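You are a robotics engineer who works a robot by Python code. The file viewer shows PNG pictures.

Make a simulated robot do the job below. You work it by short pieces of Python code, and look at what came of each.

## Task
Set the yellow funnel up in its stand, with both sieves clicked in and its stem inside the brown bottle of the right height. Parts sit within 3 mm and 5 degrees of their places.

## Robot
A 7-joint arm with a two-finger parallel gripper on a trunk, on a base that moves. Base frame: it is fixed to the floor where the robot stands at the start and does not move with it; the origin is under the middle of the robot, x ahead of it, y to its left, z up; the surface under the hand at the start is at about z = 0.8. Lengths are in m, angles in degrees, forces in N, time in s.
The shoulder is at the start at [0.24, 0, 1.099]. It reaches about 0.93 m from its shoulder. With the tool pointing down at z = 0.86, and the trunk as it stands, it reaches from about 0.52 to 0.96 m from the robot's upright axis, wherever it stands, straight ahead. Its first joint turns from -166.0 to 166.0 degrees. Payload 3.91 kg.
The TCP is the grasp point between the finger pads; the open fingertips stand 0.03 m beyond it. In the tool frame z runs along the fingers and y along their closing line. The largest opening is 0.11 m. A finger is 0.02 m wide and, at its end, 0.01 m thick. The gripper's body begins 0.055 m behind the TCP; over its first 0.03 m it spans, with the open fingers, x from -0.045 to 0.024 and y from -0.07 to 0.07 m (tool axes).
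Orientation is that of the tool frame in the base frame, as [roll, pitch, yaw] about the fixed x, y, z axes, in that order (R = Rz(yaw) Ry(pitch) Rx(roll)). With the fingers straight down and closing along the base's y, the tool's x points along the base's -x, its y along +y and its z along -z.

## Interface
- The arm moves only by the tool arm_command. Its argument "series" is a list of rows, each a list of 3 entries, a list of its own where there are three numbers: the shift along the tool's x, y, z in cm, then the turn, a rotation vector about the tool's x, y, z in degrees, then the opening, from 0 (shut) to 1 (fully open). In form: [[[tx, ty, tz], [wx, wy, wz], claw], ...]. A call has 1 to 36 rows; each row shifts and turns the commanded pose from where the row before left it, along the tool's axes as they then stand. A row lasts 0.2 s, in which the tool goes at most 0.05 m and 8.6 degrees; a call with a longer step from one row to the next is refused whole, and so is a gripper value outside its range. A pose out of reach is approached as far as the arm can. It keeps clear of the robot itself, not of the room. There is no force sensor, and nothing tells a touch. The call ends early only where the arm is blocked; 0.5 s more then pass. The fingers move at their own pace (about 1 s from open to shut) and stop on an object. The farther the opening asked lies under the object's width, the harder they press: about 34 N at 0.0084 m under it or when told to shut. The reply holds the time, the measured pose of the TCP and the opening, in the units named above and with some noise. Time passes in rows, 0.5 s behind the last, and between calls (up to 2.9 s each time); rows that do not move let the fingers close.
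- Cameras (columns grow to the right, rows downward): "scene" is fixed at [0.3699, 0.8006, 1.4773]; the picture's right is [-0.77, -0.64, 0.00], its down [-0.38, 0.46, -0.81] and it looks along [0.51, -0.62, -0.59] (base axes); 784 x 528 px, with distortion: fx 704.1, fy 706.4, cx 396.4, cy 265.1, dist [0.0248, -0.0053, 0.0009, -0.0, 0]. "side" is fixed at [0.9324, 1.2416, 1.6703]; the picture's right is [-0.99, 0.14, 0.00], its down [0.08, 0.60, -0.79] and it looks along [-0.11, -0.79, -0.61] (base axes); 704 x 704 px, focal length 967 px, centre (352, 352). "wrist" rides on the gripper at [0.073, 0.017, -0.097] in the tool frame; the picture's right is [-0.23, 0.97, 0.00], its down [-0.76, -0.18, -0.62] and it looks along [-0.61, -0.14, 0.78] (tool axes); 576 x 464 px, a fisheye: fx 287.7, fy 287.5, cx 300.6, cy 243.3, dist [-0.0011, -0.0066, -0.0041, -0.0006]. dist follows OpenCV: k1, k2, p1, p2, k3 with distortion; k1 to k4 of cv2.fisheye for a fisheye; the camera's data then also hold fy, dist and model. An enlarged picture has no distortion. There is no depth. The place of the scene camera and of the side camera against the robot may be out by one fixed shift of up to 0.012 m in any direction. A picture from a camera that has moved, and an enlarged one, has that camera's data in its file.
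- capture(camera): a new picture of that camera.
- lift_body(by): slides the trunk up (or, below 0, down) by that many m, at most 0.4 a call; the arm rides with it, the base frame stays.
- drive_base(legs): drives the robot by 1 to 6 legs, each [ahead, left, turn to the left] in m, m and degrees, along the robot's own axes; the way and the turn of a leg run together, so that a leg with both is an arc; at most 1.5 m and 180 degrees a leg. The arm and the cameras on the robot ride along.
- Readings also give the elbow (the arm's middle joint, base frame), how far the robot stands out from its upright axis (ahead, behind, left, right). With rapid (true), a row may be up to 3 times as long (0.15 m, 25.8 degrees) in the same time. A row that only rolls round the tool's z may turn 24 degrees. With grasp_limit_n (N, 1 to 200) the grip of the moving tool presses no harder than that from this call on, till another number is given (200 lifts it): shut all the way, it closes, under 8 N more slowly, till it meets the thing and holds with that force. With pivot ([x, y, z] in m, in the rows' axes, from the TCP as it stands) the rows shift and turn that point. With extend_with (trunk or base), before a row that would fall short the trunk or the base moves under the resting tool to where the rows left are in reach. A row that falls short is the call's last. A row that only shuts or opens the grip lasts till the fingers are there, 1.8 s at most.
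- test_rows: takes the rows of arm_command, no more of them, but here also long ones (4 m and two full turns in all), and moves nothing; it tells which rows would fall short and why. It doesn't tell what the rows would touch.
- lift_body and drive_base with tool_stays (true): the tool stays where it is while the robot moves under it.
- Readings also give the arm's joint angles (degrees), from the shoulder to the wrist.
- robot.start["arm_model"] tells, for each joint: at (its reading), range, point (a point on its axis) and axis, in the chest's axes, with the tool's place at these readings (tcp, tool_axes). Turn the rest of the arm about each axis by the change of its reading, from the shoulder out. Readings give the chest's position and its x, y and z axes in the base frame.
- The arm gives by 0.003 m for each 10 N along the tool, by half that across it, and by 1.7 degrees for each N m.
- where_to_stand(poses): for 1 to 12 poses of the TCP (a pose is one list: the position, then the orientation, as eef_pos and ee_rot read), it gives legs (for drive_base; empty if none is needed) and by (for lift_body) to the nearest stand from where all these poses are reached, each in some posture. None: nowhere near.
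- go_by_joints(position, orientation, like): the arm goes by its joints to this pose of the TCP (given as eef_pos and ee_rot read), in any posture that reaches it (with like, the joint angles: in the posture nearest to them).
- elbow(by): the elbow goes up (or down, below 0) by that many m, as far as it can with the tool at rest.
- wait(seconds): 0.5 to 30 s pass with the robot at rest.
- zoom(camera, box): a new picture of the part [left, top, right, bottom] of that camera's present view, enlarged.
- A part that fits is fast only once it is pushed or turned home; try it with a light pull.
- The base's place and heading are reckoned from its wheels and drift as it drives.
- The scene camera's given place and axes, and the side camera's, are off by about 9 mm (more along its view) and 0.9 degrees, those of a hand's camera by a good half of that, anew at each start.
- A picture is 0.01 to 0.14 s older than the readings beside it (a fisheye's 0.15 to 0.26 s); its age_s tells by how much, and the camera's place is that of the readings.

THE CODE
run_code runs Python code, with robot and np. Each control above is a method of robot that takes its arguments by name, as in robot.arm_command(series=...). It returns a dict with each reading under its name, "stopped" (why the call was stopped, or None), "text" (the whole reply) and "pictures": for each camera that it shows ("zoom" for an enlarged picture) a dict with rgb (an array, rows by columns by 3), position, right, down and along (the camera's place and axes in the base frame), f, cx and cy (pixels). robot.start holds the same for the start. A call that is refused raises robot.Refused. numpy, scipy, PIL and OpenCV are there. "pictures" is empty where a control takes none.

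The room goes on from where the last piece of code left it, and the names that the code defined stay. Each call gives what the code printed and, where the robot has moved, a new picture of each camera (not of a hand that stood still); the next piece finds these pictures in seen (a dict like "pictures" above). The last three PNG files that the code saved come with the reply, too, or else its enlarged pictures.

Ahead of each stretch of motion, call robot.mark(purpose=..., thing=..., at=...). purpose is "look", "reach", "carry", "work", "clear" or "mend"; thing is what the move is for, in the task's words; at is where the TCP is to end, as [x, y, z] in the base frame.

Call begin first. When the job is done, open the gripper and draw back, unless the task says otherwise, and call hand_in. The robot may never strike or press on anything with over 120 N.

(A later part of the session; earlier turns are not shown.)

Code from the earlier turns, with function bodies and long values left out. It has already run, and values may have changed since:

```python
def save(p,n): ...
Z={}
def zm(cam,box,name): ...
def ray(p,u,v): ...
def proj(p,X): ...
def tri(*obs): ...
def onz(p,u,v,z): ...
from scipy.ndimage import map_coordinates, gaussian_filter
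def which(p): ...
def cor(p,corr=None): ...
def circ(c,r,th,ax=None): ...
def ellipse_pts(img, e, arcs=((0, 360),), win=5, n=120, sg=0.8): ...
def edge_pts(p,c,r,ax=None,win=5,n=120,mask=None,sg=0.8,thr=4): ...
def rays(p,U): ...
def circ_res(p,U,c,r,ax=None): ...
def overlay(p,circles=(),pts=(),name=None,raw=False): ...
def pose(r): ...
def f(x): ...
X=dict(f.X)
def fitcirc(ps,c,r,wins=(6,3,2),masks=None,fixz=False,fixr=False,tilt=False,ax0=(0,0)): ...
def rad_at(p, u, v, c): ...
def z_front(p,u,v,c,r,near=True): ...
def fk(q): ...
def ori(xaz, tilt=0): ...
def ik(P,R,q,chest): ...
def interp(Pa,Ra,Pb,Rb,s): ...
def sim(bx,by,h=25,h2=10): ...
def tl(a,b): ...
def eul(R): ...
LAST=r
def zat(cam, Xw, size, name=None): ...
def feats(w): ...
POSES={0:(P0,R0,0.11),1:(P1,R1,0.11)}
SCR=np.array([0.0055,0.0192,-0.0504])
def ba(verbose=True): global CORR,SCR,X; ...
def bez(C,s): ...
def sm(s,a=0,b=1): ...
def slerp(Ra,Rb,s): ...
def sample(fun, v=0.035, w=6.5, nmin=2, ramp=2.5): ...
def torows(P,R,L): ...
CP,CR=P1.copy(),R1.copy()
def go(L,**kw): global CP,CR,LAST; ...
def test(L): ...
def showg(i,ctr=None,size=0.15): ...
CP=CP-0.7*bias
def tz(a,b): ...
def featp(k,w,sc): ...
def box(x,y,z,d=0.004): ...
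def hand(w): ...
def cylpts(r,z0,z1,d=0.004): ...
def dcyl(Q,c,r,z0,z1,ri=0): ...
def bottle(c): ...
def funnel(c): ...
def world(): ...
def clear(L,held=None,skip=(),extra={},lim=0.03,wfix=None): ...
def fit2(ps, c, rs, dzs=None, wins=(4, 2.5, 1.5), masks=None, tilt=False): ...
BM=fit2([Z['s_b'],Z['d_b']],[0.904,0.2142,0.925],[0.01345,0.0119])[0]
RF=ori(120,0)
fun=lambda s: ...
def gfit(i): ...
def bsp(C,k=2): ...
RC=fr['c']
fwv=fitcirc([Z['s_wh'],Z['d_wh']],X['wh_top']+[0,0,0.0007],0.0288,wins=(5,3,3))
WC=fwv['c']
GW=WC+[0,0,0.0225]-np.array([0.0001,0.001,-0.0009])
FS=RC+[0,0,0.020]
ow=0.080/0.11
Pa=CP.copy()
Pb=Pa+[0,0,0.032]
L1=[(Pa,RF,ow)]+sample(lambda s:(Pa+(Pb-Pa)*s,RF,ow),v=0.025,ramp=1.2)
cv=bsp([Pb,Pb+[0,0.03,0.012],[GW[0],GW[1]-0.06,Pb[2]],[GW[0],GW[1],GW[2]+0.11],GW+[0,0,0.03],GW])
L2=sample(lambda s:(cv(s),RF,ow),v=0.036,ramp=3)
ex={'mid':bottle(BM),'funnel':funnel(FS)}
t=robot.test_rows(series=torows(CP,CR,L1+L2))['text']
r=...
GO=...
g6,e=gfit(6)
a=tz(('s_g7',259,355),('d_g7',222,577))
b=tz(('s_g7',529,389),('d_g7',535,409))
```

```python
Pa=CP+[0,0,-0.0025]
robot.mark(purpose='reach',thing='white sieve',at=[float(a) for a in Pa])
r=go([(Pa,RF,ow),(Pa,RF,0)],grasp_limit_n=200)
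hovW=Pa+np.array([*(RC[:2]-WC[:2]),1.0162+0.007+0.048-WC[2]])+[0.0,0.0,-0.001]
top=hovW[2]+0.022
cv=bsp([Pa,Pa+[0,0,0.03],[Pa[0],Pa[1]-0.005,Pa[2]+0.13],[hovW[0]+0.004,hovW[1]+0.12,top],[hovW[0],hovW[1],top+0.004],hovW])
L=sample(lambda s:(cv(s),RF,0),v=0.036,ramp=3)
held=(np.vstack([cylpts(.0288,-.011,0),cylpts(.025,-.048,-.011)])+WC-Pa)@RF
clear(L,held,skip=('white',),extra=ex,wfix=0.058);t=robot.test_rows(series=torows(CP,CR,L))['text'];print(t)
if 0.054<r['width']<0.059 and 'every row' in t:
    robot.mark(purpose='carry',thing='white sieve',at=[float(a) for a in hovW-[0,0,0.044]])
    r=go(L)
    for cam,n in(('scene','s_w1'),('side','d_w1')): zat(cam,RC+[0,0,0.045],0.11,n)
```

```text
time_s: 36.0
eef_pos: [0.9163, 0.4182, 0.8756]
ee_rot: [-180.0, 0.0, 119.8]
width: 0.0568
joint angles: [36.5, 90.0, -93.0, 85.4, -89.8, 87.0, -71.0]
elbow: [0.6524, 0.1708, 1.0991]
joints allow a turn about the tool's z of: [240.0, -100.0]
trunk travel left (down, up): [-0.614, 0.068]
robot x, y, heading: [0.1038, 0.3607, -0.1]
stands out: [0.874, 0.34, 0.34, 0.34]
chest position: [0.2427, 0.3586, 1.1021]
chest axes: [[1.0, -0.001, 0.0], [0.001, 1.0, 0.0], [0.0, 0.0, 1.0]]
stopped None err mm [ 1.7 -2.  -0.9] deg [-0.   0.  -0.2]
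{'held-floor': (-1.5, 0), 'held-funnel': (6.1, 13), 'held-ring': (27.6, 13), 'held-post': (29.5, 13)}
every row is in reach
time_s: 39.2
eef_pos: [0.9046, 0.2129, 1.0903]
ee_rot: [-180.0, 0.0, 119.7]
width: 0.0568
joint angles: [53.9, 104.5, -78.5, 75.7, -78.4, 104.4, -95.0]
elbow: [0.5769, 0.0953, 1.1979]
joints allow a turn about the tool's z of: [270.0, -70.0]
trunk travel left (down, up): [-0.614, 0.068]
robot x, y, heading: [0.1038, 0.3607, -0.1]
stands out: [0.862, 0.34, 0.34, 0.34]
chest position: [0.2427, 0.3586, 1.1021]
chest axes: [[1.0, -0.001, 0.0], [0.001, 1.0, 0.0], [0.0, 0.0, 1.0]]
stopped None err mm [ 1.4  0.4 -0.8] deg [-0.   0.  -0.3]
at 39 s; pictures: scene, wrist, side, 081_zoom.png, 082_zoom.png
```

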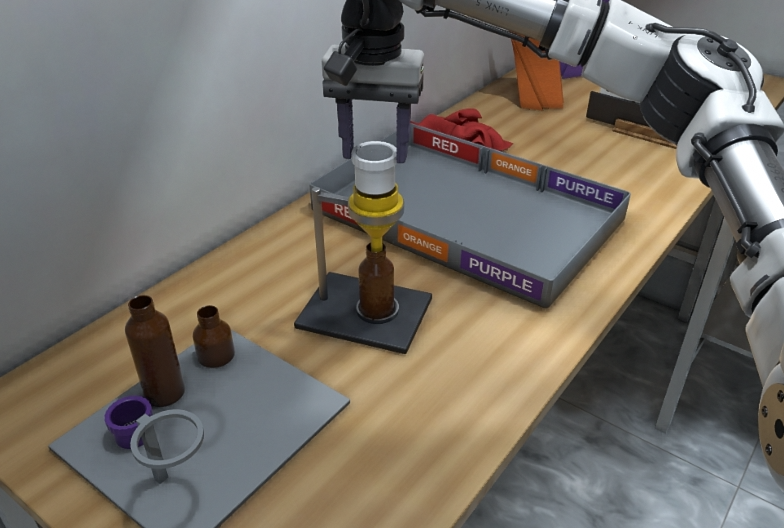

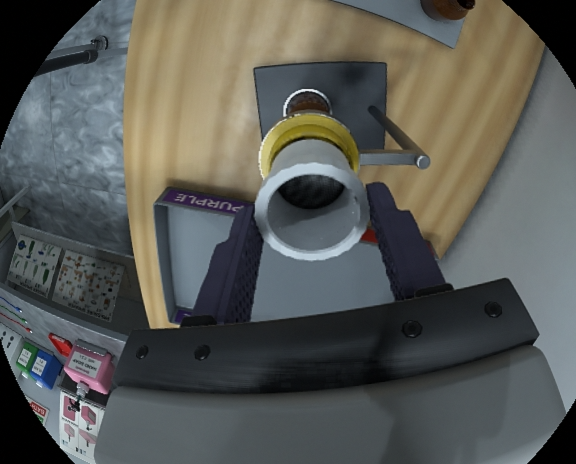

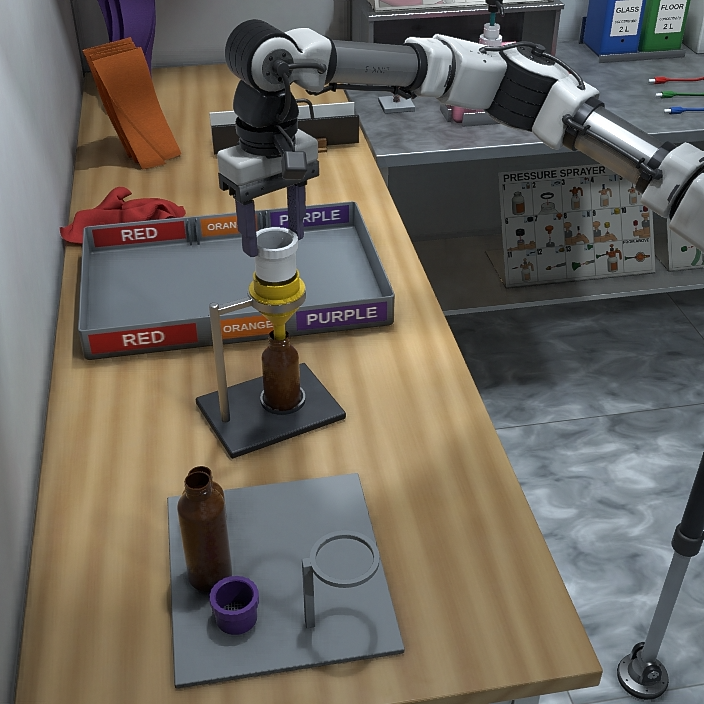

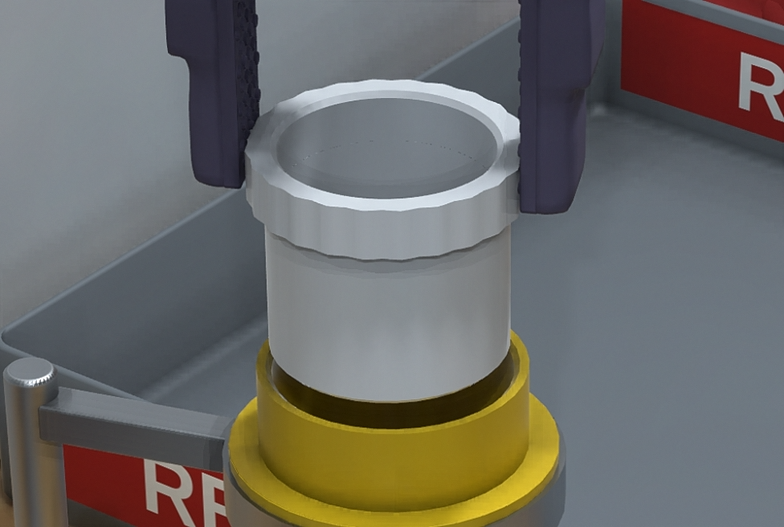

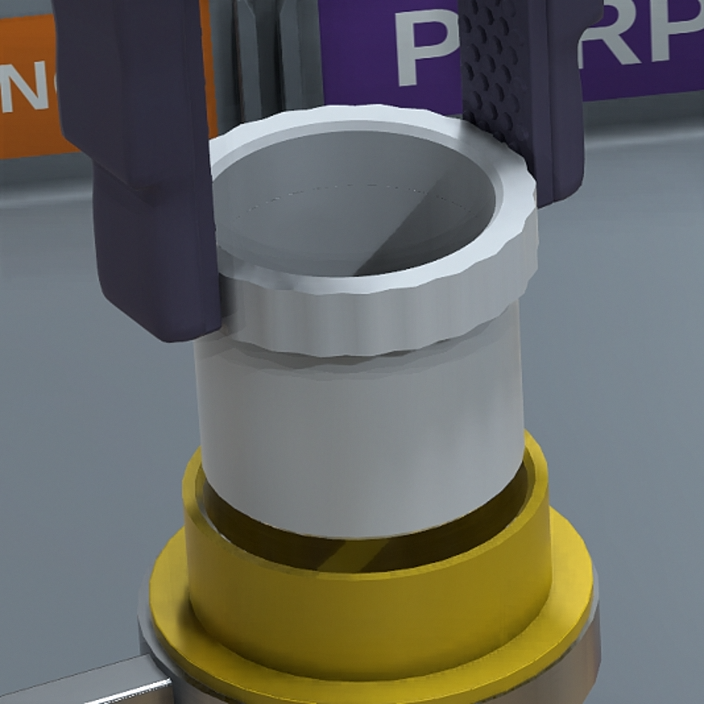

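```python
def silh(p,c,r,z0,z1,win=8,n=14):
    # outline rays of an upright cylinder: per side (side, plane offset from c in m)
    q=cor(p);g=gaussian_filter(p['rgb'].astype(float),(1,0.6,0));o=q['position'];out={}
    d=np.array(c[:2])-o[:2];D=np.linalg.norm(d);d/=D;lat=np.array([d[1],-d[0]])
    for sgn in(-1,1):
        vals=[]
        for z in np.linspace(z0,z1,n):
            u=proj(q,[*(np.array(c[:2])+sgn*r*lat),z])[0]
            s=np.arange(-win,win+.01,.2);v=np.stack([map_coordinates(g[...,k],[0*s+u[1],u[0]+s],order=1,mode='nearest') for k in range(3)],1)
            dd=np.linalg.norm(v[6:]-v[:-6],axis=1);i=dd.argmax()
            rr=rays(q,[u[0]+s[i+3],u[1]])[0][:2];rr/=np.linalg.norm(rr);vals.append(D*(rr@lat))
        out[sgn]=(np.median(vals),np.median(np.abs(vals-np.median(vals))))
    return lat,(out[1][0]+out[-1][0])/2,(out[1][0]-out[-1][0])/2,max(out[1][1],out[-1][1])
def axis(ps,c,r,z0,z1,win=8):
    S=[silh(p,c,r,z0,z1,win) for p in ps];d=np.linalg.solve([s[0] for s in S],[s[1] for s in S])
    print('  lat mm',[round(s[1]*1000,2) for s in S],'r',[round(s[2]*1000,2) for s in S],'mad',[round(s[3]*1000,2) for s in S]);return np.array(c[:2])+d
ps=[Z['s_w1'],Z['d_w1']]
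aF=axis(ps,RC,0.0288,1.004,1.014);aW=axis(ps,RC,0.0251,1.029,1.040,10);aW2=axis(ps,RC,0.0251,1.040,1.049,10);print(aF,aW,aW2,RC)
ow1=fit2(ps,[*aW,1.070],[0.0225,0.024],wins=(5,3,2),tilt=True);print(ow1)
print('rim z',[z_front(Z['s_w1'],394,429,aF,0.0288),z_front(Z['d_w1'],365,581,aF,0.0288)],'sieve bottom',[z_front(Z['s_w1'],392,401,aW,0.025),z_front(Z['d_w1'],365,539,aW,0.025)],'flange bottom',z_front(Z['s_w1'],388,260,aW,0.0288),z_front(Z['d_w1'],355,356,aW,0.0288),'top',z_front(Z['d_w1'],355,293,aW,0.0288))
print('tips',tz(('s_w1',242,188),('d_w1',221,329)))
```

```text
lat mm [np.float64(-0.0), np.float64(0.65)] r [np.float64(28.93), np.float64(28.92)] mad [np.float64(0.06), np.float64(0.03)]
  lat mm [np.float64(-0.52), np.float64(0.72)] r [np.float64(25.54), np.float64(25.49)] mad [np.float64(0.04), np.float64(0.03)]
  lat mm [np.float64(-0.54), np.float64(0.74)] r [np.float64(25.52), np.float64(25.51)] mad [np.float64(0.04), np.float64(0.33)]
[0.9027 0.2142] [0.9027 0.215 ] [0.9026 0.2151] [0.9033 0.2135 0.9961]
(array([0.9027, 0.215 , 1.0699]), array([0.0936, 0.0043]), 0.088, 213)
rim z [1.0189, 1.0176] sieve bottom [1.0237, 1.0234] flange bottom 1.0586 1.0588 top 1.0699
tips [0.9239 0.2358 1.0607]
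at 39 s; pictures: none, as the robot has not moved
```

```python
Pa=CP.copy();dxy=aF-aW;HW=Pa+[dxy[0],dxy[1],-0.0417]
robot.mark(purpose='work',thing='white sieve',at=[float(a) for a in HW])
zs=[-0.002,-0.005,-0.009,-0.015,-0.022,-0.029,-0.035,-0.039,-0.042,-0.045,-0.0477,-0.0477]
L=[(Pa+[dxy[0],dxy[1],z],RF,0) for z in zs]
r=go(L)
for cam,n in(('scene','s_w2'),('side','d_w2')): zat(cam,RC+[0,0,0.015],0.10,n)
ps=[Z['s_w2'],Z['d_w2']]
print(fit2(ps,[*aF,1.029],[0.0225,0.024],wins=(10,5,3,2),tilt=True))
```

```text
time_s: 41.7
eef_pos: [0.9035, 0.2133, 1.0483]
ee_rot: [-180.0, 0.0, 119.8]
width: 0.0568
joint angles: [55.2, 103.8, -83.3, 78.7, -77.7, 99.1, -94.5]
elbow: [0.5689, 0.0931, 1.1898]
joints allow a turn about the tool's z of: [270.0, -70.0]
trunk travel left (down, up): [-0.614, 0.068]
robot x, y, heading: [0.1038, 0.3607, -0.1]
stands out: [0.862, 0.34, 0.34, 0.34]
chest position: [0.2426, 0.3591, 1.1001]
chest axes: [[1.0, -0.0011, 0.0012], [0.0011, 1.0, 0.0], [-0.0012, 0.0001, 1.0]]
stopped None err mm [0.2 1.7 4.9] deg [-0.   0.  -0.2]
(array([0.9029, 0.2139, 1.0289]), array([ 0.1122, -0.0314]), 0.082, 209)
at 42 s; pictures: scene, wrist, side, 085_zoom.png, 086_zoom.png
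```

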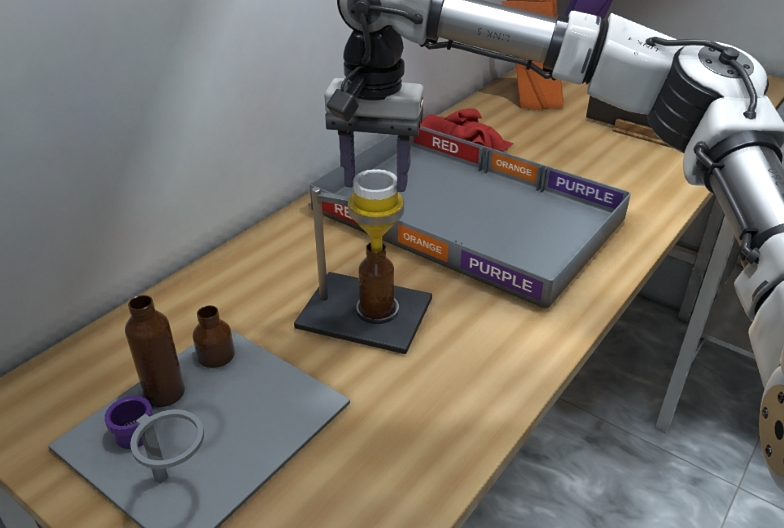

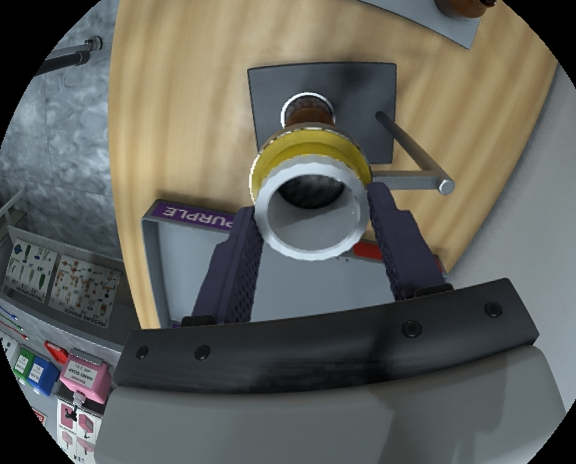

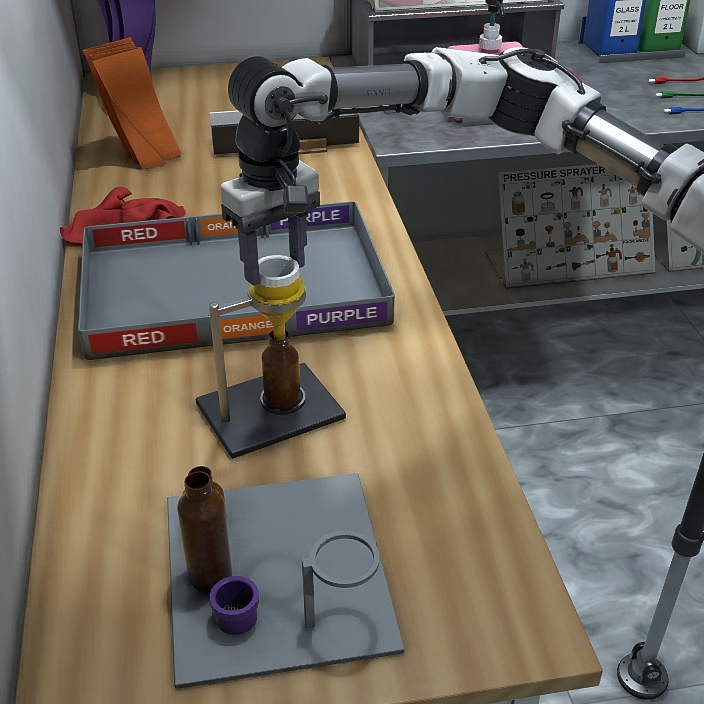

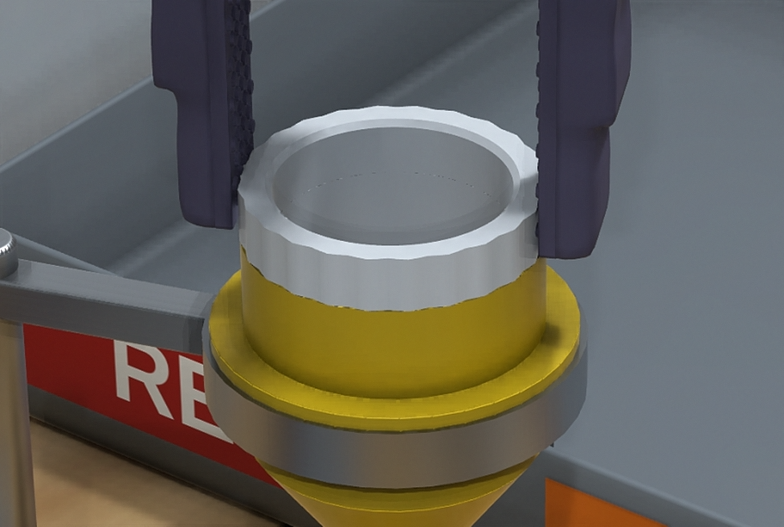

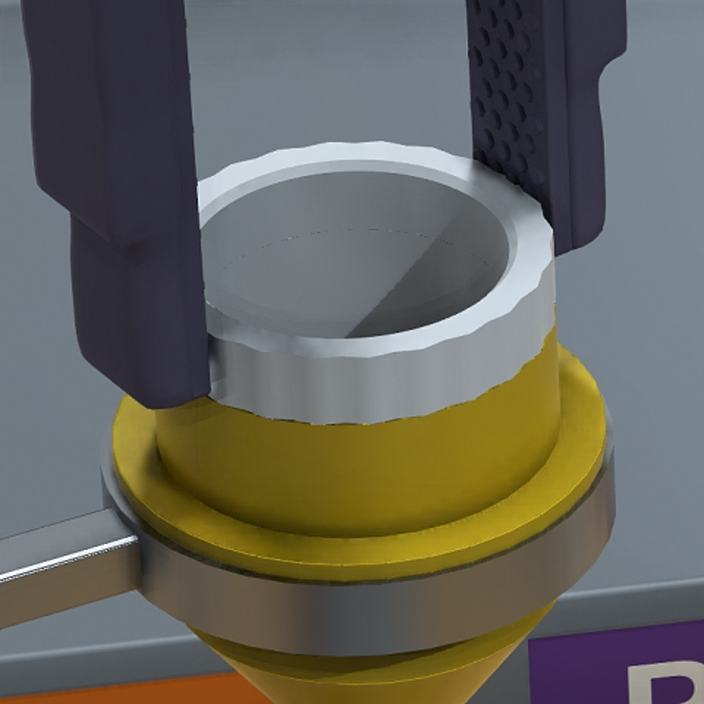

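```python
HW=CP+[0,0,0.0067];Pa=CP.copy()
robot.mark(purpose='work',thing='white sieve',at=[float(a) for a in HW+[0,0,0.004]])
r=go([(Pa+[0,0,z],RF,0) for z in(0.004,0.008,0.0107)])
for cam,n in(('scene','s_w3'),('side','d_w3')): zat(cam,RC+[0,0,0.015],0.10,n)
ps=[Z['s_w3'],Z['d_w3']]
print(fit2(ps,[*aF,1.033],[0.0225,0.024],wins=(10,5,3,2),tilt=True))
```

```text
time_s: 42.6
eef_pos: [0.9053, 0.2113, 1.0524]
ee_rot: [-179.9, 0.0, 119.7]
width: 0.0568
joint angles: [55.0, 104.3, -83.1, 78.2, -77.4, 99.6, -94.7]
elbow: [0.5676, 0.0951, 1.1905]
joints allow a turn about the tool's z of: [270.0, -70.0]
trunk travel left (down, up): [-0.614, 0.068]
robot x, y, heading: [0.1038, 0.3607, -0.1]
stands out: [0.864, 0.34, 0.34, 0.34]
chest position: [0.2432, 0.3589, 1.0985]
chest axes: [[1.0, -0.001, 0.0001], [0.001, 1.0, 0.0], [-0.0001, 0.0, 1.0]]
stopped None err mm [ 2.  -0.3 -1.7] deg [-0.05  0.09 -0.3 ]
(array([0.9038, 0.2142, 1.0324]), array([0.027 , 0.2627]), 0.066, 201)
at 43 s; pictures: scene, wrist, side, 089_zoom.png, 090_zoom.png
```

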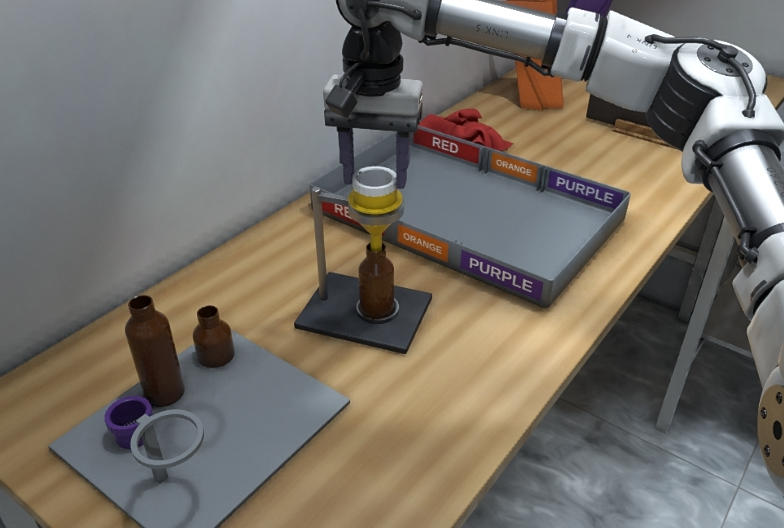

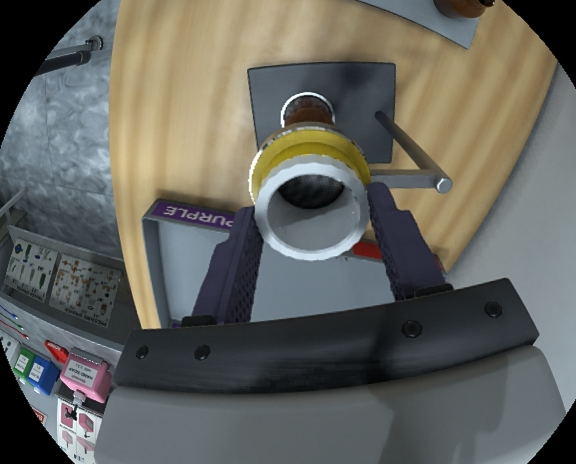

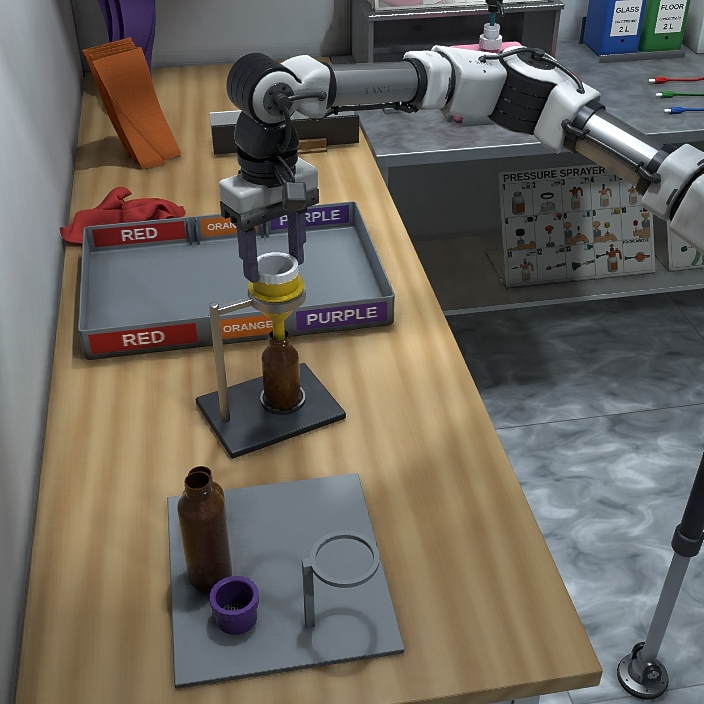

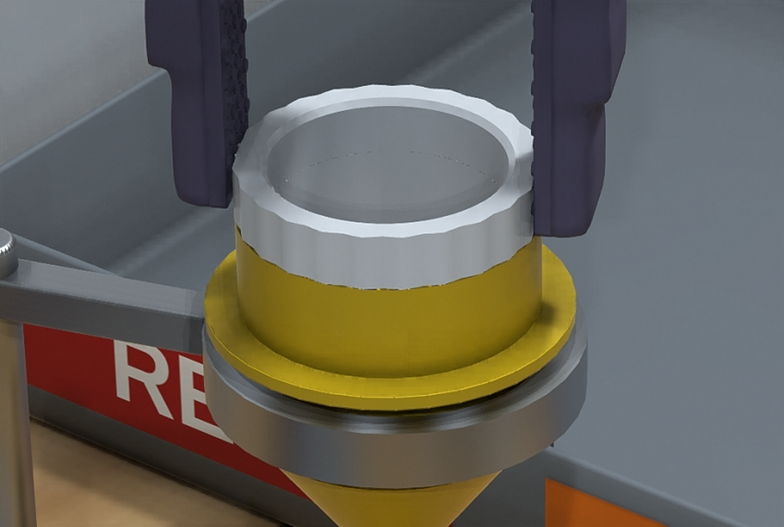

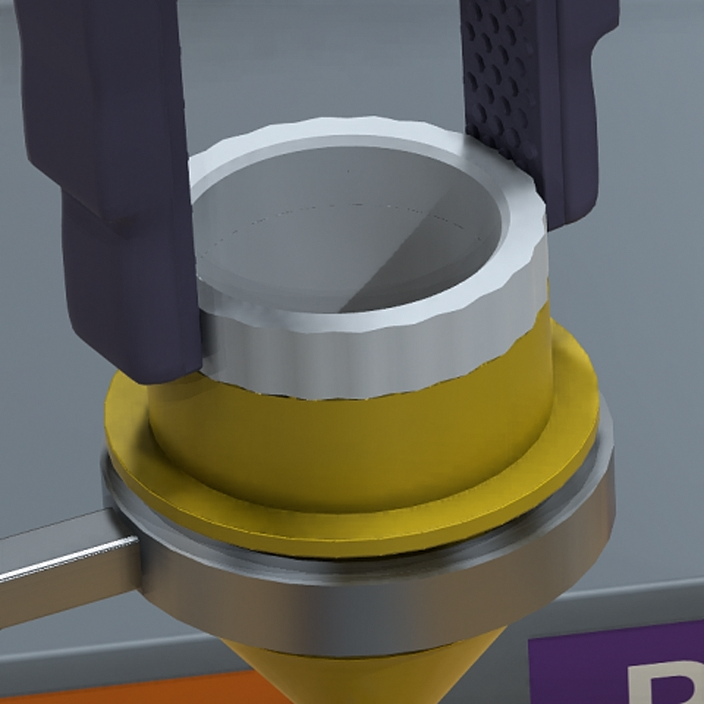

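```python
fp=fit2([Z['s_fun'],Z['d_pur']],X['pur_top']+[0,0,0.0006],[0.0194,0.0208],wins=(6,4,2));print(fp);PC=fp[0]
print('purple flange bottom',z_front(Z['d_pur'],350,520,PC,0.0257),'top',z_front(Z['d_pur'],350,468,PC,0.0257),'bottom',z_front(Z['d_pur'],365,624,PC,0.0223))
TB=fit2([Z['s1'],Z['d1']],X['b_tall']+[0,0,0.0006],[0.01345,0.0119])[0];print(TB)
RP=ori(118,8);op=0.072/0.11
GP=PC+[0,0,-0.0082]-0.029*RP[:,2]-np.array([0.0004,0.001,0.0])
print(GP)
Pa=HW+[-0.0004,0,-0.0005];Pb=Pa+[0,0,0.028]
L0=[(CP+(Pa-CP)*0.6,RF,0),(Pa,RF,0),(Pa,RF,0)]
L1=[(Pa,RF,0.076/0.11)]+sample(lambda s:(Pa+(Pb-Pa)*s,RF,0.076/0.11),v=0.025,ramp=1.2)
cv=bsp([Pb,Pb+[0.003,0.04,0.012],[GP[0]-0.025,GP[1]-0.08,Pb[2]-0.01],[GP[0]-0.008,GP[1]+0.012,GP[2]+0.15],GP+[-0.002,0.003,0.04],GP])
L2=sample(lambda s:(cv(s),slerp(RF,RP,sm(s,0.1,0.55)),(0.076-0.004*sm(s,.2,.5))/0.11),v=0.038,ramp=3.5)
ex={'mid':bottle(BM),'funnel':funnel(FS)+[(FS,.029,1.0,1.029)]}
_CP=CP;CP=Pb;clear(L2,extra=ex,skip=('white',));CP=_CP
t=robot.test_rows(series=torows(CP,CR,L0+L1+L2))['text'];print(t,len(L1),len(L2))
overlay(Z['d_pur'],circles=[(PC,0.0194),(PC,0.0257)],name='p.png')
```

```text
(array([0.9817, 0.5688, 0.8465]), array([0., 0.]), 0.098, 189)
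purple flange bottom 0.836 top 0.8468 bottom 0.8093
[1.0086 0.5066 0.9586]
[0.9794 0.5714 0.867 ]
{'fing-funnel': (20.9, 0), 'fing-park': (24.9, 17), 'fing-purple': (9.5, 16), 'box-tall': (9.4, 17), 'rail-park': (12.7, 17), 'fing-floor': (24.9, 17)}
every row is in reach 4 18
at 43 s; pictures: scene, wrist, side, p.png
```

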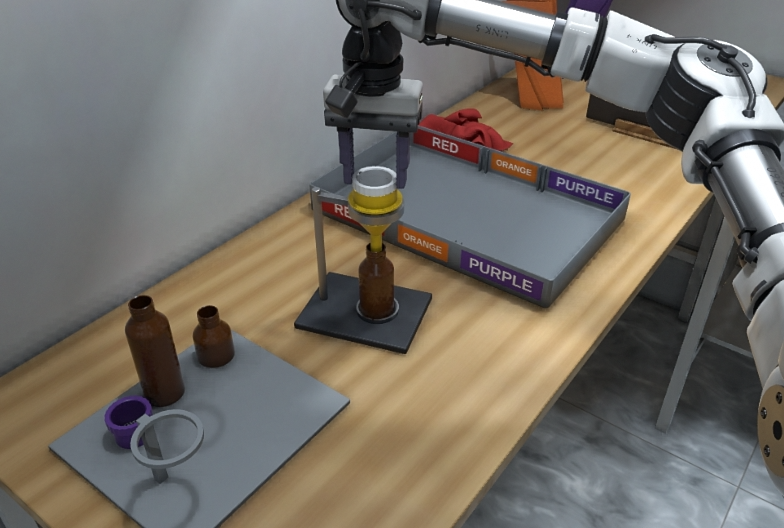

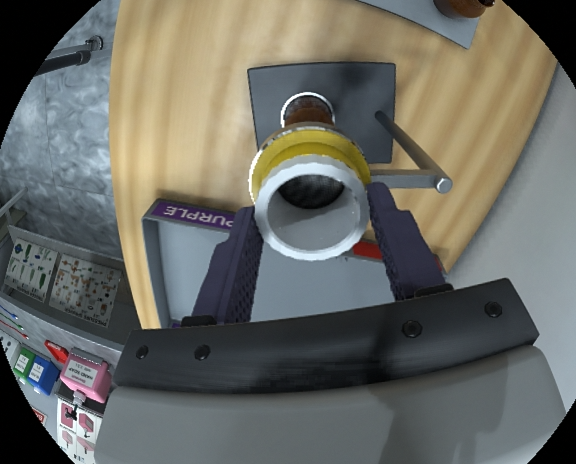

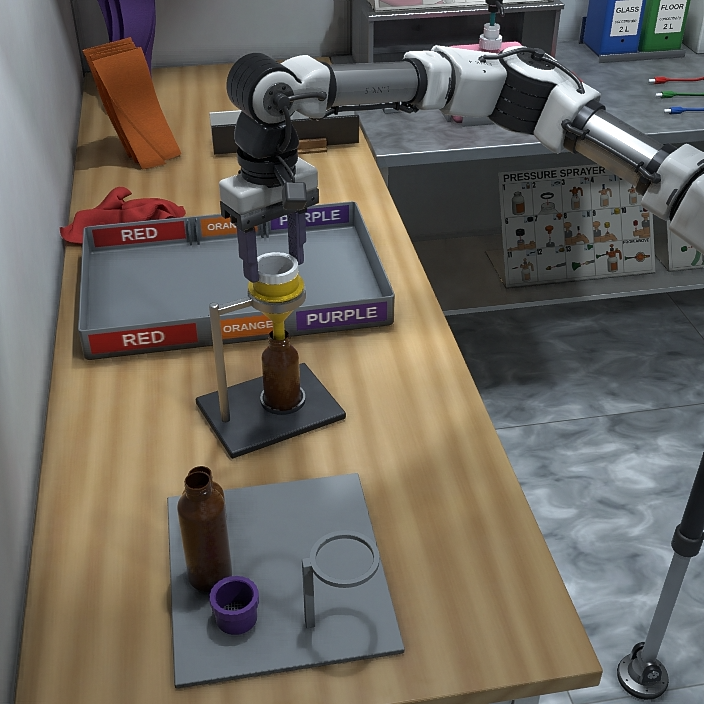

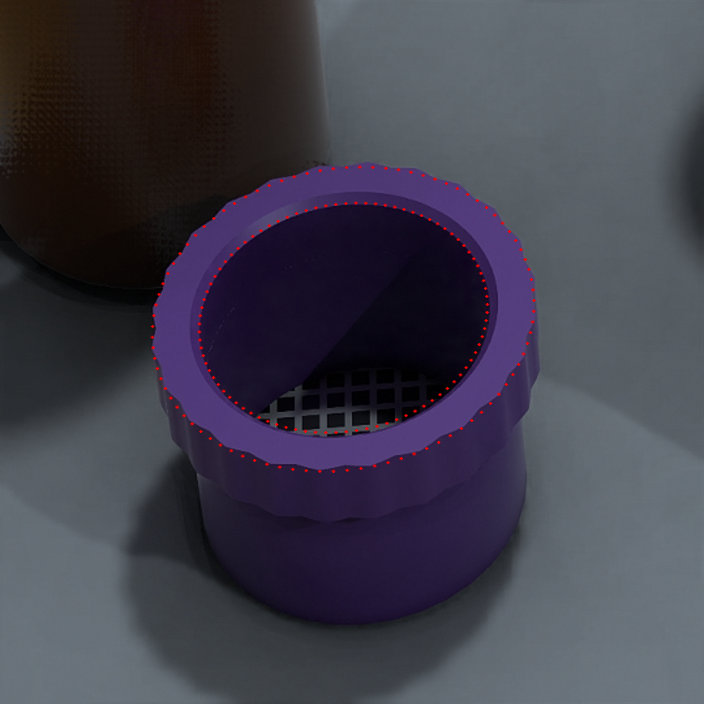

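```python
GP=GP+[0,0,0.0008]
cv=bsp([Pb,Pb+[0.003,0.04,0.012],[GP[0]-0.025,GP[1]-0.08,Pb[2]-0.01],[GP[0]-0.008,GP[1]+0.012,GP[2]+0.15],GP+[-0.002,0.003,0.04],GP])
L2=sample(lambda s:(cv(s),slerp(RF,RP,sm(s,0.1,0.55)),(0.076-0.004*sm(s,.2,.5))/0.11),v=0.038,ramp=3.5)
robot.mark(purpose='work',thing='white sieve',at=[float(a) for a in Pa])
r=go(L0[:2])
robot.mark(purpose='clear',thing='white sieve',at=[float(a) for a in Pb])
r=go(L1)
for cam,n in(('scene','s_w4'),('side','d_w4')): zat(cam,RC+[0,0,0.015],0.10,n)
if r['stopped'] is None and r['width']>0.072:
    robot.mark(purpose='reach',thing='purple sieve',at=[float(a) for a in GP])
    r=go(L2)
    P7,R7=pose(LAST);POSES[7]=(0.6*CP+0.4*P7,R7,LAST['width']);W7=seen['wrist']
    P,R,w=POSES[7]
    for cam,n in(('scene','s_g8'),('side','d_g8')):
        p=zat(cam,P+[0,0,0.005],0.15,n)
        U={k:proj(cor(p),P+R@featp(k,w,SCR))[0] for k in('rp1','rp2','rp3','rp4','scrA','scrB','scrC','scrD')};print(n,{k:v.round(1) for k,v in U.items()})
        overlay(p,pts=[proj(cor(p),P+R@np.array([0.008,sy*w/2,0.0295]))[0] for sy in(-1,1)],name=n+'.png')
```

```text
time_s: 43.3
eef_pos: [0.9058, 0.2129, 1.0486]
ee_rot: [-180.0, 0.0, 119.8]
width: 0.0568
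joint angles: [55.2, 103.9, -83.3, 78.6, -77.6, 99.1, -94.6]
elbow: [0.5727, 0.0948, 1.1894]
joints allow a turn about the tool's z of: [270.0, -70.0]
trunk travel left (down, up): [-0.614, 0.068]
robot x, y, heading: [0.1039, 0.3607, -0.1]
stands out: [0.863, 0.34, 0.34, 0.34]
chest position: [0.2432, 0.3589, 1.0986]
chest axes: [[1.0, -0.0009, 0.0], [0.0009, 1.0, 0.0001], [0.0, -0.0001, 1.0]]
stopped None err mm [ 2.9  1.3 -1. ] deg [-0.   0.  -0.2]
time_s: 45.0
eef_pos: [0.9036, 0.2115, 1.0769]
ee_rot: [-180.0, 0.0, 119.8]
width: 0.0757
joint angles: [54.7, 106.0, -81.8, 76.6, -76.1, 101.4, -95.4]
elbow: [0.5712, 0.0962, 1.2014]
joints allow a turn about the tool's z of: [270.0, -70.0]
trunk travel left (down, up): [-0.614, 0.068]
robot x, y, heading: [0.1038, 0.3607, -0.1]
stands out: [0.862, 0.34, 0.34, 0.34]
chest position: [0.2432, 0.3589, 1.0986]
chest axes: [[1.0, -0.001, 0.0], [0.001, 1.0, 0.0], [0.0, 0.0, 1.0]]
stopped None err mm [ 0.7 -0.1 -0.7] deg [-0.   0.  -0.2]
time_s: 49.0
eef_pos: [0.9806, 0.5711, 0.8675]
ee_rot: [-179.8, 7.6, 118.2]
width: 0.0713
joint angles: [6.6, 92.6, -100.2, 55.6, -89.2, 85.9, -69.2]
elbow: [0.7048, 0.3504, 1.1115]
joints allow a turn about the tool's z of: [240.0, -100.0]
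trunk travel left (down, up): [-0.614, 0.068]
robot x, y, heading: [0.1038, 0.3607, -0.1]
stands out: [0.935, 0.34, 0.34, 0.34]
chest position: [0.2432, 0.3589, 1.0986]
chest axes: [[1.0, -0.001, 0.0], [0.001, 1.0, 0.0], [0.0, 0.0, 1.0]]
stopped None err mm [ 1.2 -0.3 -0.3] deg [0.26 0.36 0.17]
s_g8 {'rp1': array([444.5, 228.1]), 'rp2': array([372.8, 217.1]), 'rp3': array([192. , 189.4]), 'rp4': array([122.5, 178.7]), 'scrA': array([176. , 128.8]), 'scrB': array([155.1, 160.2]), 'scrC': array([529.5, 181.8]), 'scrD': array([511.8, 214.5])}
d_g8 {'rp1': array([600. , 162.5]), 'rp2': array([516.1, 207.1]), 'rp3': array([293.6, 325.6]), 'rp4': array([203.5, 373.5]), 'scrA': array([108.8, 330.6]), 'scrB': array([135.4, 370. ]), 'scrC': array([551.4,  99.6]), 'scrD': array([579.5, 135.6])}
at 49 s; pictures: scene, wrist, side, s_g8.png, d_g8.png
```

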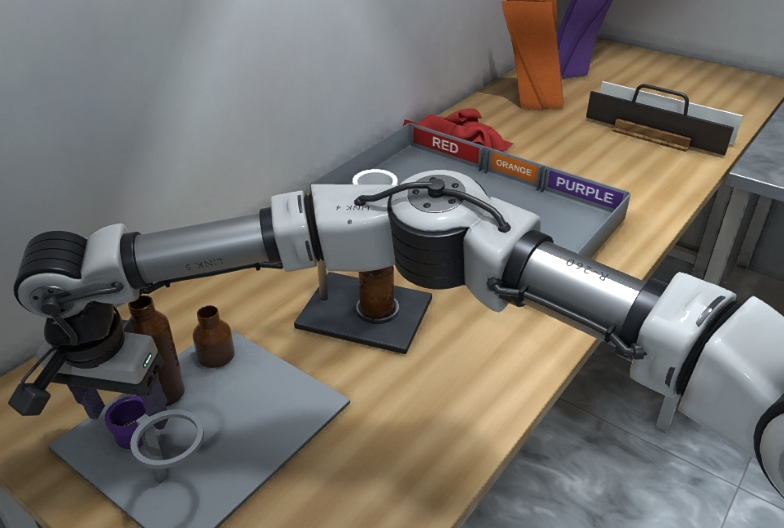

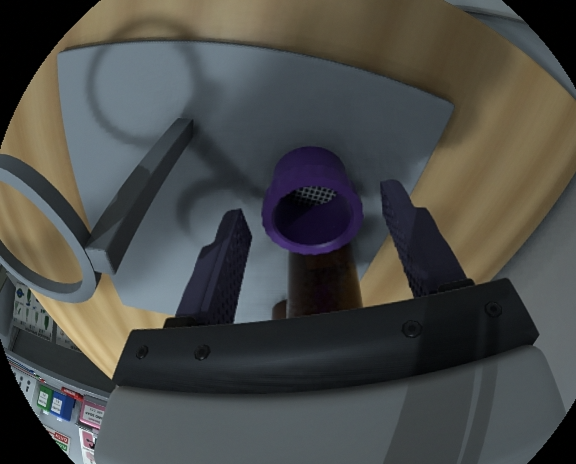

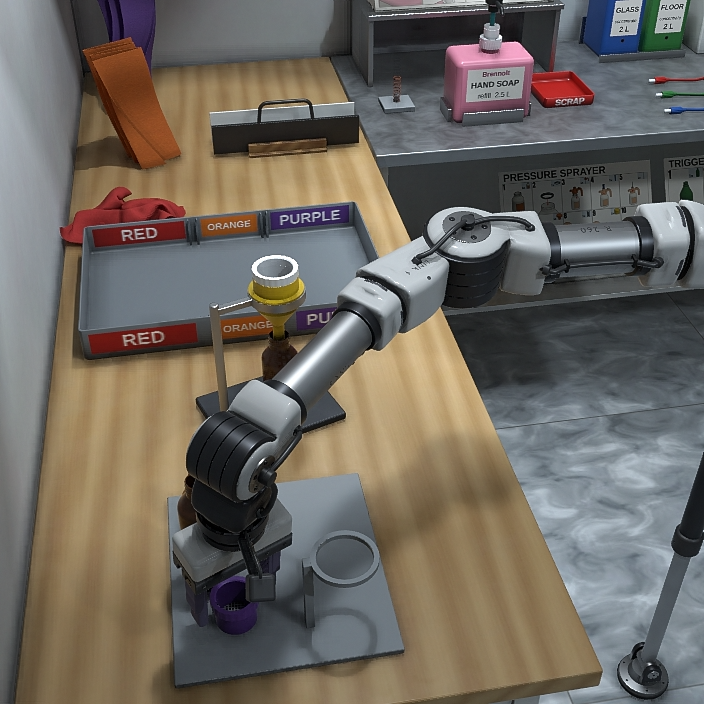

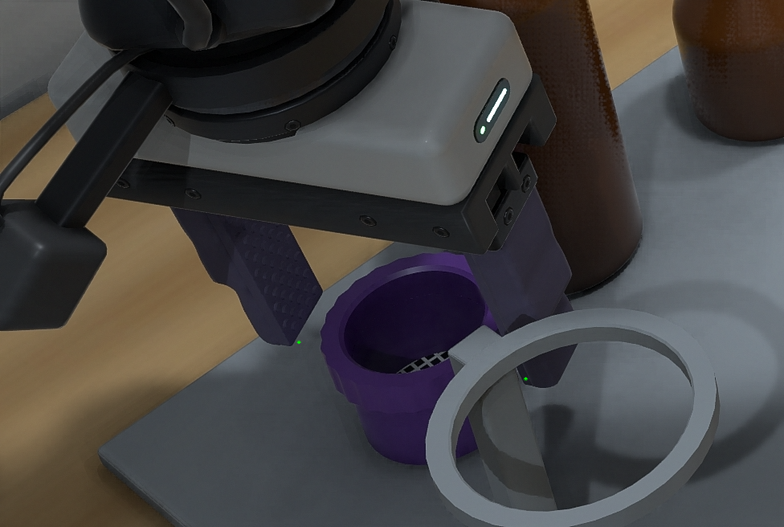

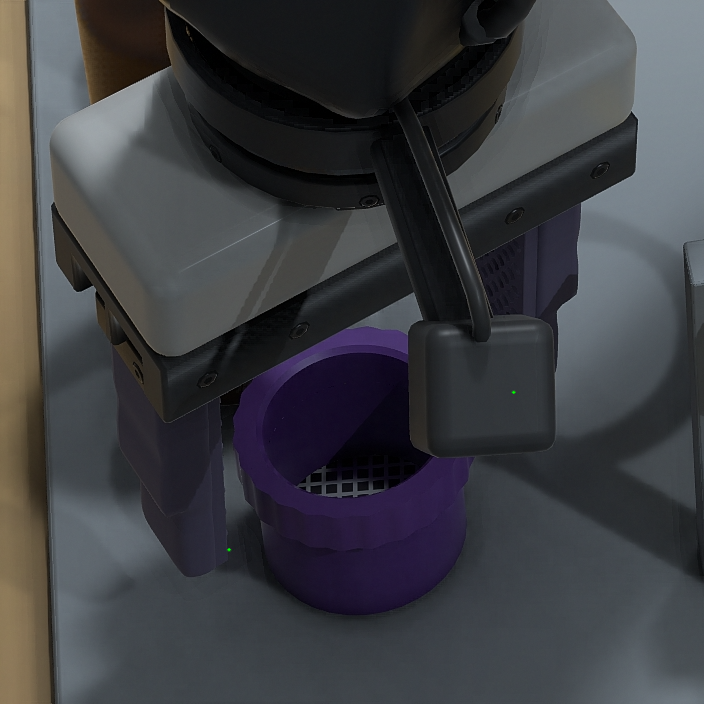

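```python
GO+=[(7,'rp1','s_g8',441,232),(7,'rp2','s_g8',368,221),(7,'rp3','s_g8',193,193.5),(7,'rp4','s_g8',122,183),(7,'scrC','s_g8',527,183.5),(7,'scrD','s_g8',508.5,216),(7,'rp1','d_g8',600,170.5),(7,'rp2','d_g8',514.5,215),(7,'rp3','d_g8',299,330),(7,'rp4','d_g8',208,379.5)]
g7,e=gfit(7);print(g7,e,CP)
tip=g7+0.0295*R7[:,2];print('tip centre rel. to purple top',RF.T@(tip-PC))
a=tz(('s_g8',293,346),('d_g8',228,563));print(a,RF.T@(a-PC))
ps=[Z['s_w4'],Z['d_w4']];WS=fit2(ps,[*aF,1.029],[0.0225,0.024],wins=(8,5,3,2),tilt=True);print(WS);WS=WS[0]
Pa=CP.copy()
hovP=Pa+np.array([*(WS[:2]-PC[:2]),WS[2]+0.007+0.039-PC[2]])+(g7-CP)-[0.0003,0.0015,0.0]
top=hovP[2]+0.02
cv=bsp([Pa,Pa+[-0.002,0.003,0.04],Pa+[-0.008,0.008,0.17],[Pa[0]-0.035,Pa[1]-0.13,top-0.01],[hovP[0]+0.012,hovP[1]+0.10,top],[hovP[0],hovP[1],top+0.004],hovP])
L=sample(lambda s:(cv(s),RP,0),v=0.038,ramp=3)
held=(np.vstack([cylpts(.0258,-.011,0),cylpts(.0224,-.04,-.011)])+PC-Pa)@RP
clear(L,held,skip=('white','purple'),extra=ex,wfix=0.052);test(L)
```

```text
[0.9799 0.5723 0.867 ] 0.44 [0.9794 0.5714 0.8678]
tip centre rel. to purple top [-0.     -0.0001  0.0087]
[1.0099 0.5935 0.8359] [0.0073 0.0368 0.0106]
(array([0.9037, 0.214 , 1.0283]), array([1.2859, 0.7386]), 0.101, 214)
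{'fing-floor': (27.7, 0), 'fing-park': (27.2, 0), 'rail-park': (14.4, 0), 'box-tall': (10.7, 0), 'held-tall': (17.7, 0), 'held-floor': (-2.5, 0), 'held-funnel': (4.6, 17)}
18 rows every row is in reach
at 49 s; pictures: scene, wrist, side
```

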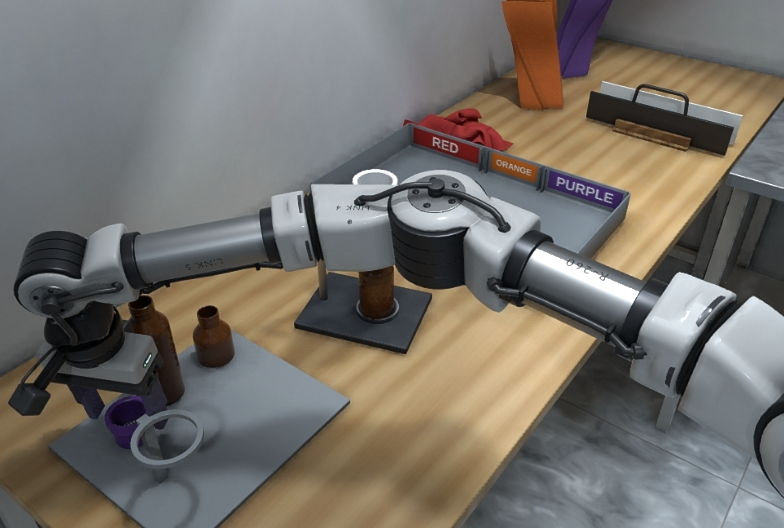

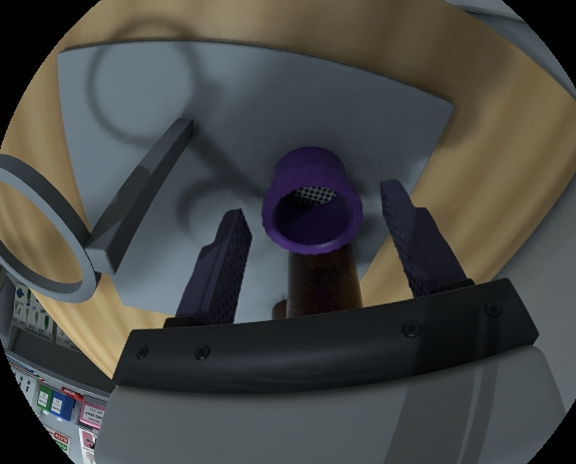

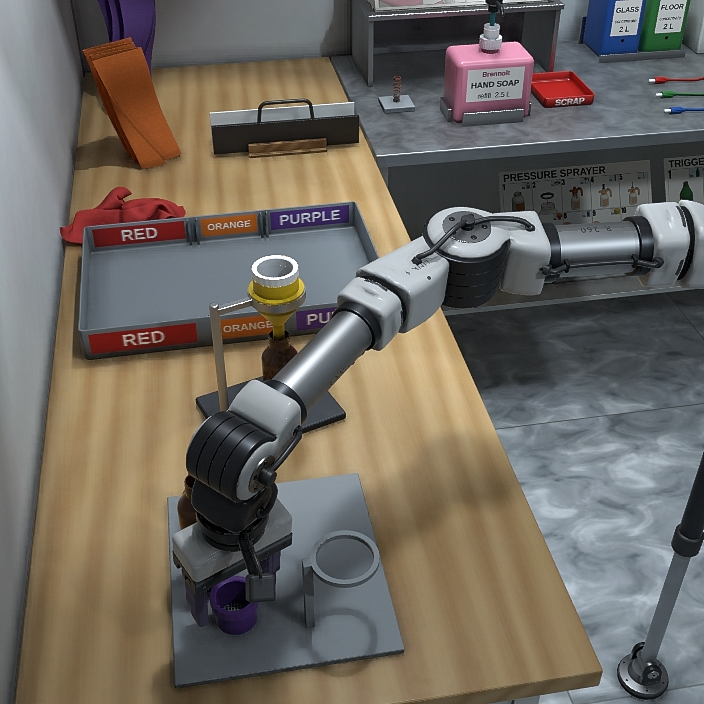

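```python
Pa=CP+[0,0,0.0015];hovP=hovP+[0,0,0.003]
robot.mark(purpose='reach',thing='purple sieve',at=[float(a) for a in Pa])
r=go([(Pa,RP,op),(Pa,RP,0)])
top=hovP[2]+0.02
cv=bsp([Pa,Pa+[-0.002,0.003,0.04],Pa+[-0.008,0.008,0.17],[Pa[0]-0.035,Pa[1]-0.13,top-0.01],[hovP[0]+0.012,hovP[1]+0.10,top],[hovP[0],hovP[1],top+0.004],hovP])
L=sample(lambda s:(cv(s),RP,0),v=0.038,ramp=3)
if 0.048<r['width']<0.053:
    robot.mark(purpose='carry',thing='purple sieve',at=[float(a) for a in hovP-[0,0,0.037]])
    r=go(L)
    for cam,n in(('scene','s_p1'),('side','d_p1')): zat(cam,RC+[0,0,0.048],0.11,n)
    ps=[Z['s_p1'],Z['d_p1']]
    aF=axis(ps,RC,0.0288,1.004,1.014);aP=axis(ps,RC,0.0224,1.042,1.050,14);aP2=axis(ps,RC,0.0224,1.050,1.056,14);print(aF,aP,aP2,RC)
```

```text
time_s: 50.4
eef_pos: [0.9794, 0.5718, 0.869]
ee_rot: [-180.0, 7.7, 118.2]
width: 0.0504
joint angles: [6.6, 92.8, -100.1, 55.7, -89.2, 86.1, -69.2]
elbow: [0.7056, 0.3531, 1.1061]
joints allow a turn about the tool's z of: [240.0, -100.0]
trunk travel left (down, up): [-0.614, 0.068]
robot x, y, heading: [0.1038, 0.3607, -0.1]
stands out: [0.935, 0.34, 0.34, 0.34]
chest position: [0.2432, 0.3589, 1.0986]
chest axes: [[1.0, -0.001, 0.0], [0.001, 1.0, 0.0], [0.0, 0.0, 1.0]]
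stopped None err mm [ 0.   0.4 -0.3] deg [0.26 0.14 0.2 ]
time_s: 54.4
eef_pos: [0.9033, 0.2178, 1.0976]
ee_rot: [-180.0, 7.7, 118.3]
width: 0.0504
joint angles: [54.8, 110.0, -82.7, 80.2, -79.0, 100.2, -91.3]
elbow: [0.5656, 0.1031, 1.2253]
joints allow a turn about the tool's z of: [260.0, -80.0]
trunk travel left (down, up): [-0.614, 0.068]
robot x, y, heading: [0.1038, 0.3607, -0.1]
stands out: [0.859, 0.34, 0.34, 0.34]
chest position: [0.2433, 0.359, 1.0986]
chest axes: [[1.0, -0.0009, -0.0001], [0.0009, 1.0, -0.0001], [0.0001, 0.0001, 1.0]]
stopped None err mm [ 1.7  1.9 -0.3] deg [0.26 0.14 0.3 ]
  lat mm [np.float64(-0.67), np.float64(-0.3)] r [np.float64(28.96), np.float64(28.89)] mad [np.float64(0.17), np.float64(0.05)]
  lat mm [np.float64(-2.07), np.float64(-0.86)] r [np.float64(22.08), np.float64(22.38)] mad [np.float64(0.04), np.float64(0.03)]
  lat mm [np.float64(-2.09), np.float64(-0.38)] r [np.float64(22.06), np.float64(21.89)] mad [np.float64(0.04), np.float64(0.96)]
[0.9037 0.2141] [0.9043 0.2155] [0.9038 0.2161] [0.9033 0.2135 0.9961]
at 54 s; pictures: scene, wrist, side, 106_zoom.png, 107_zoom.png
```

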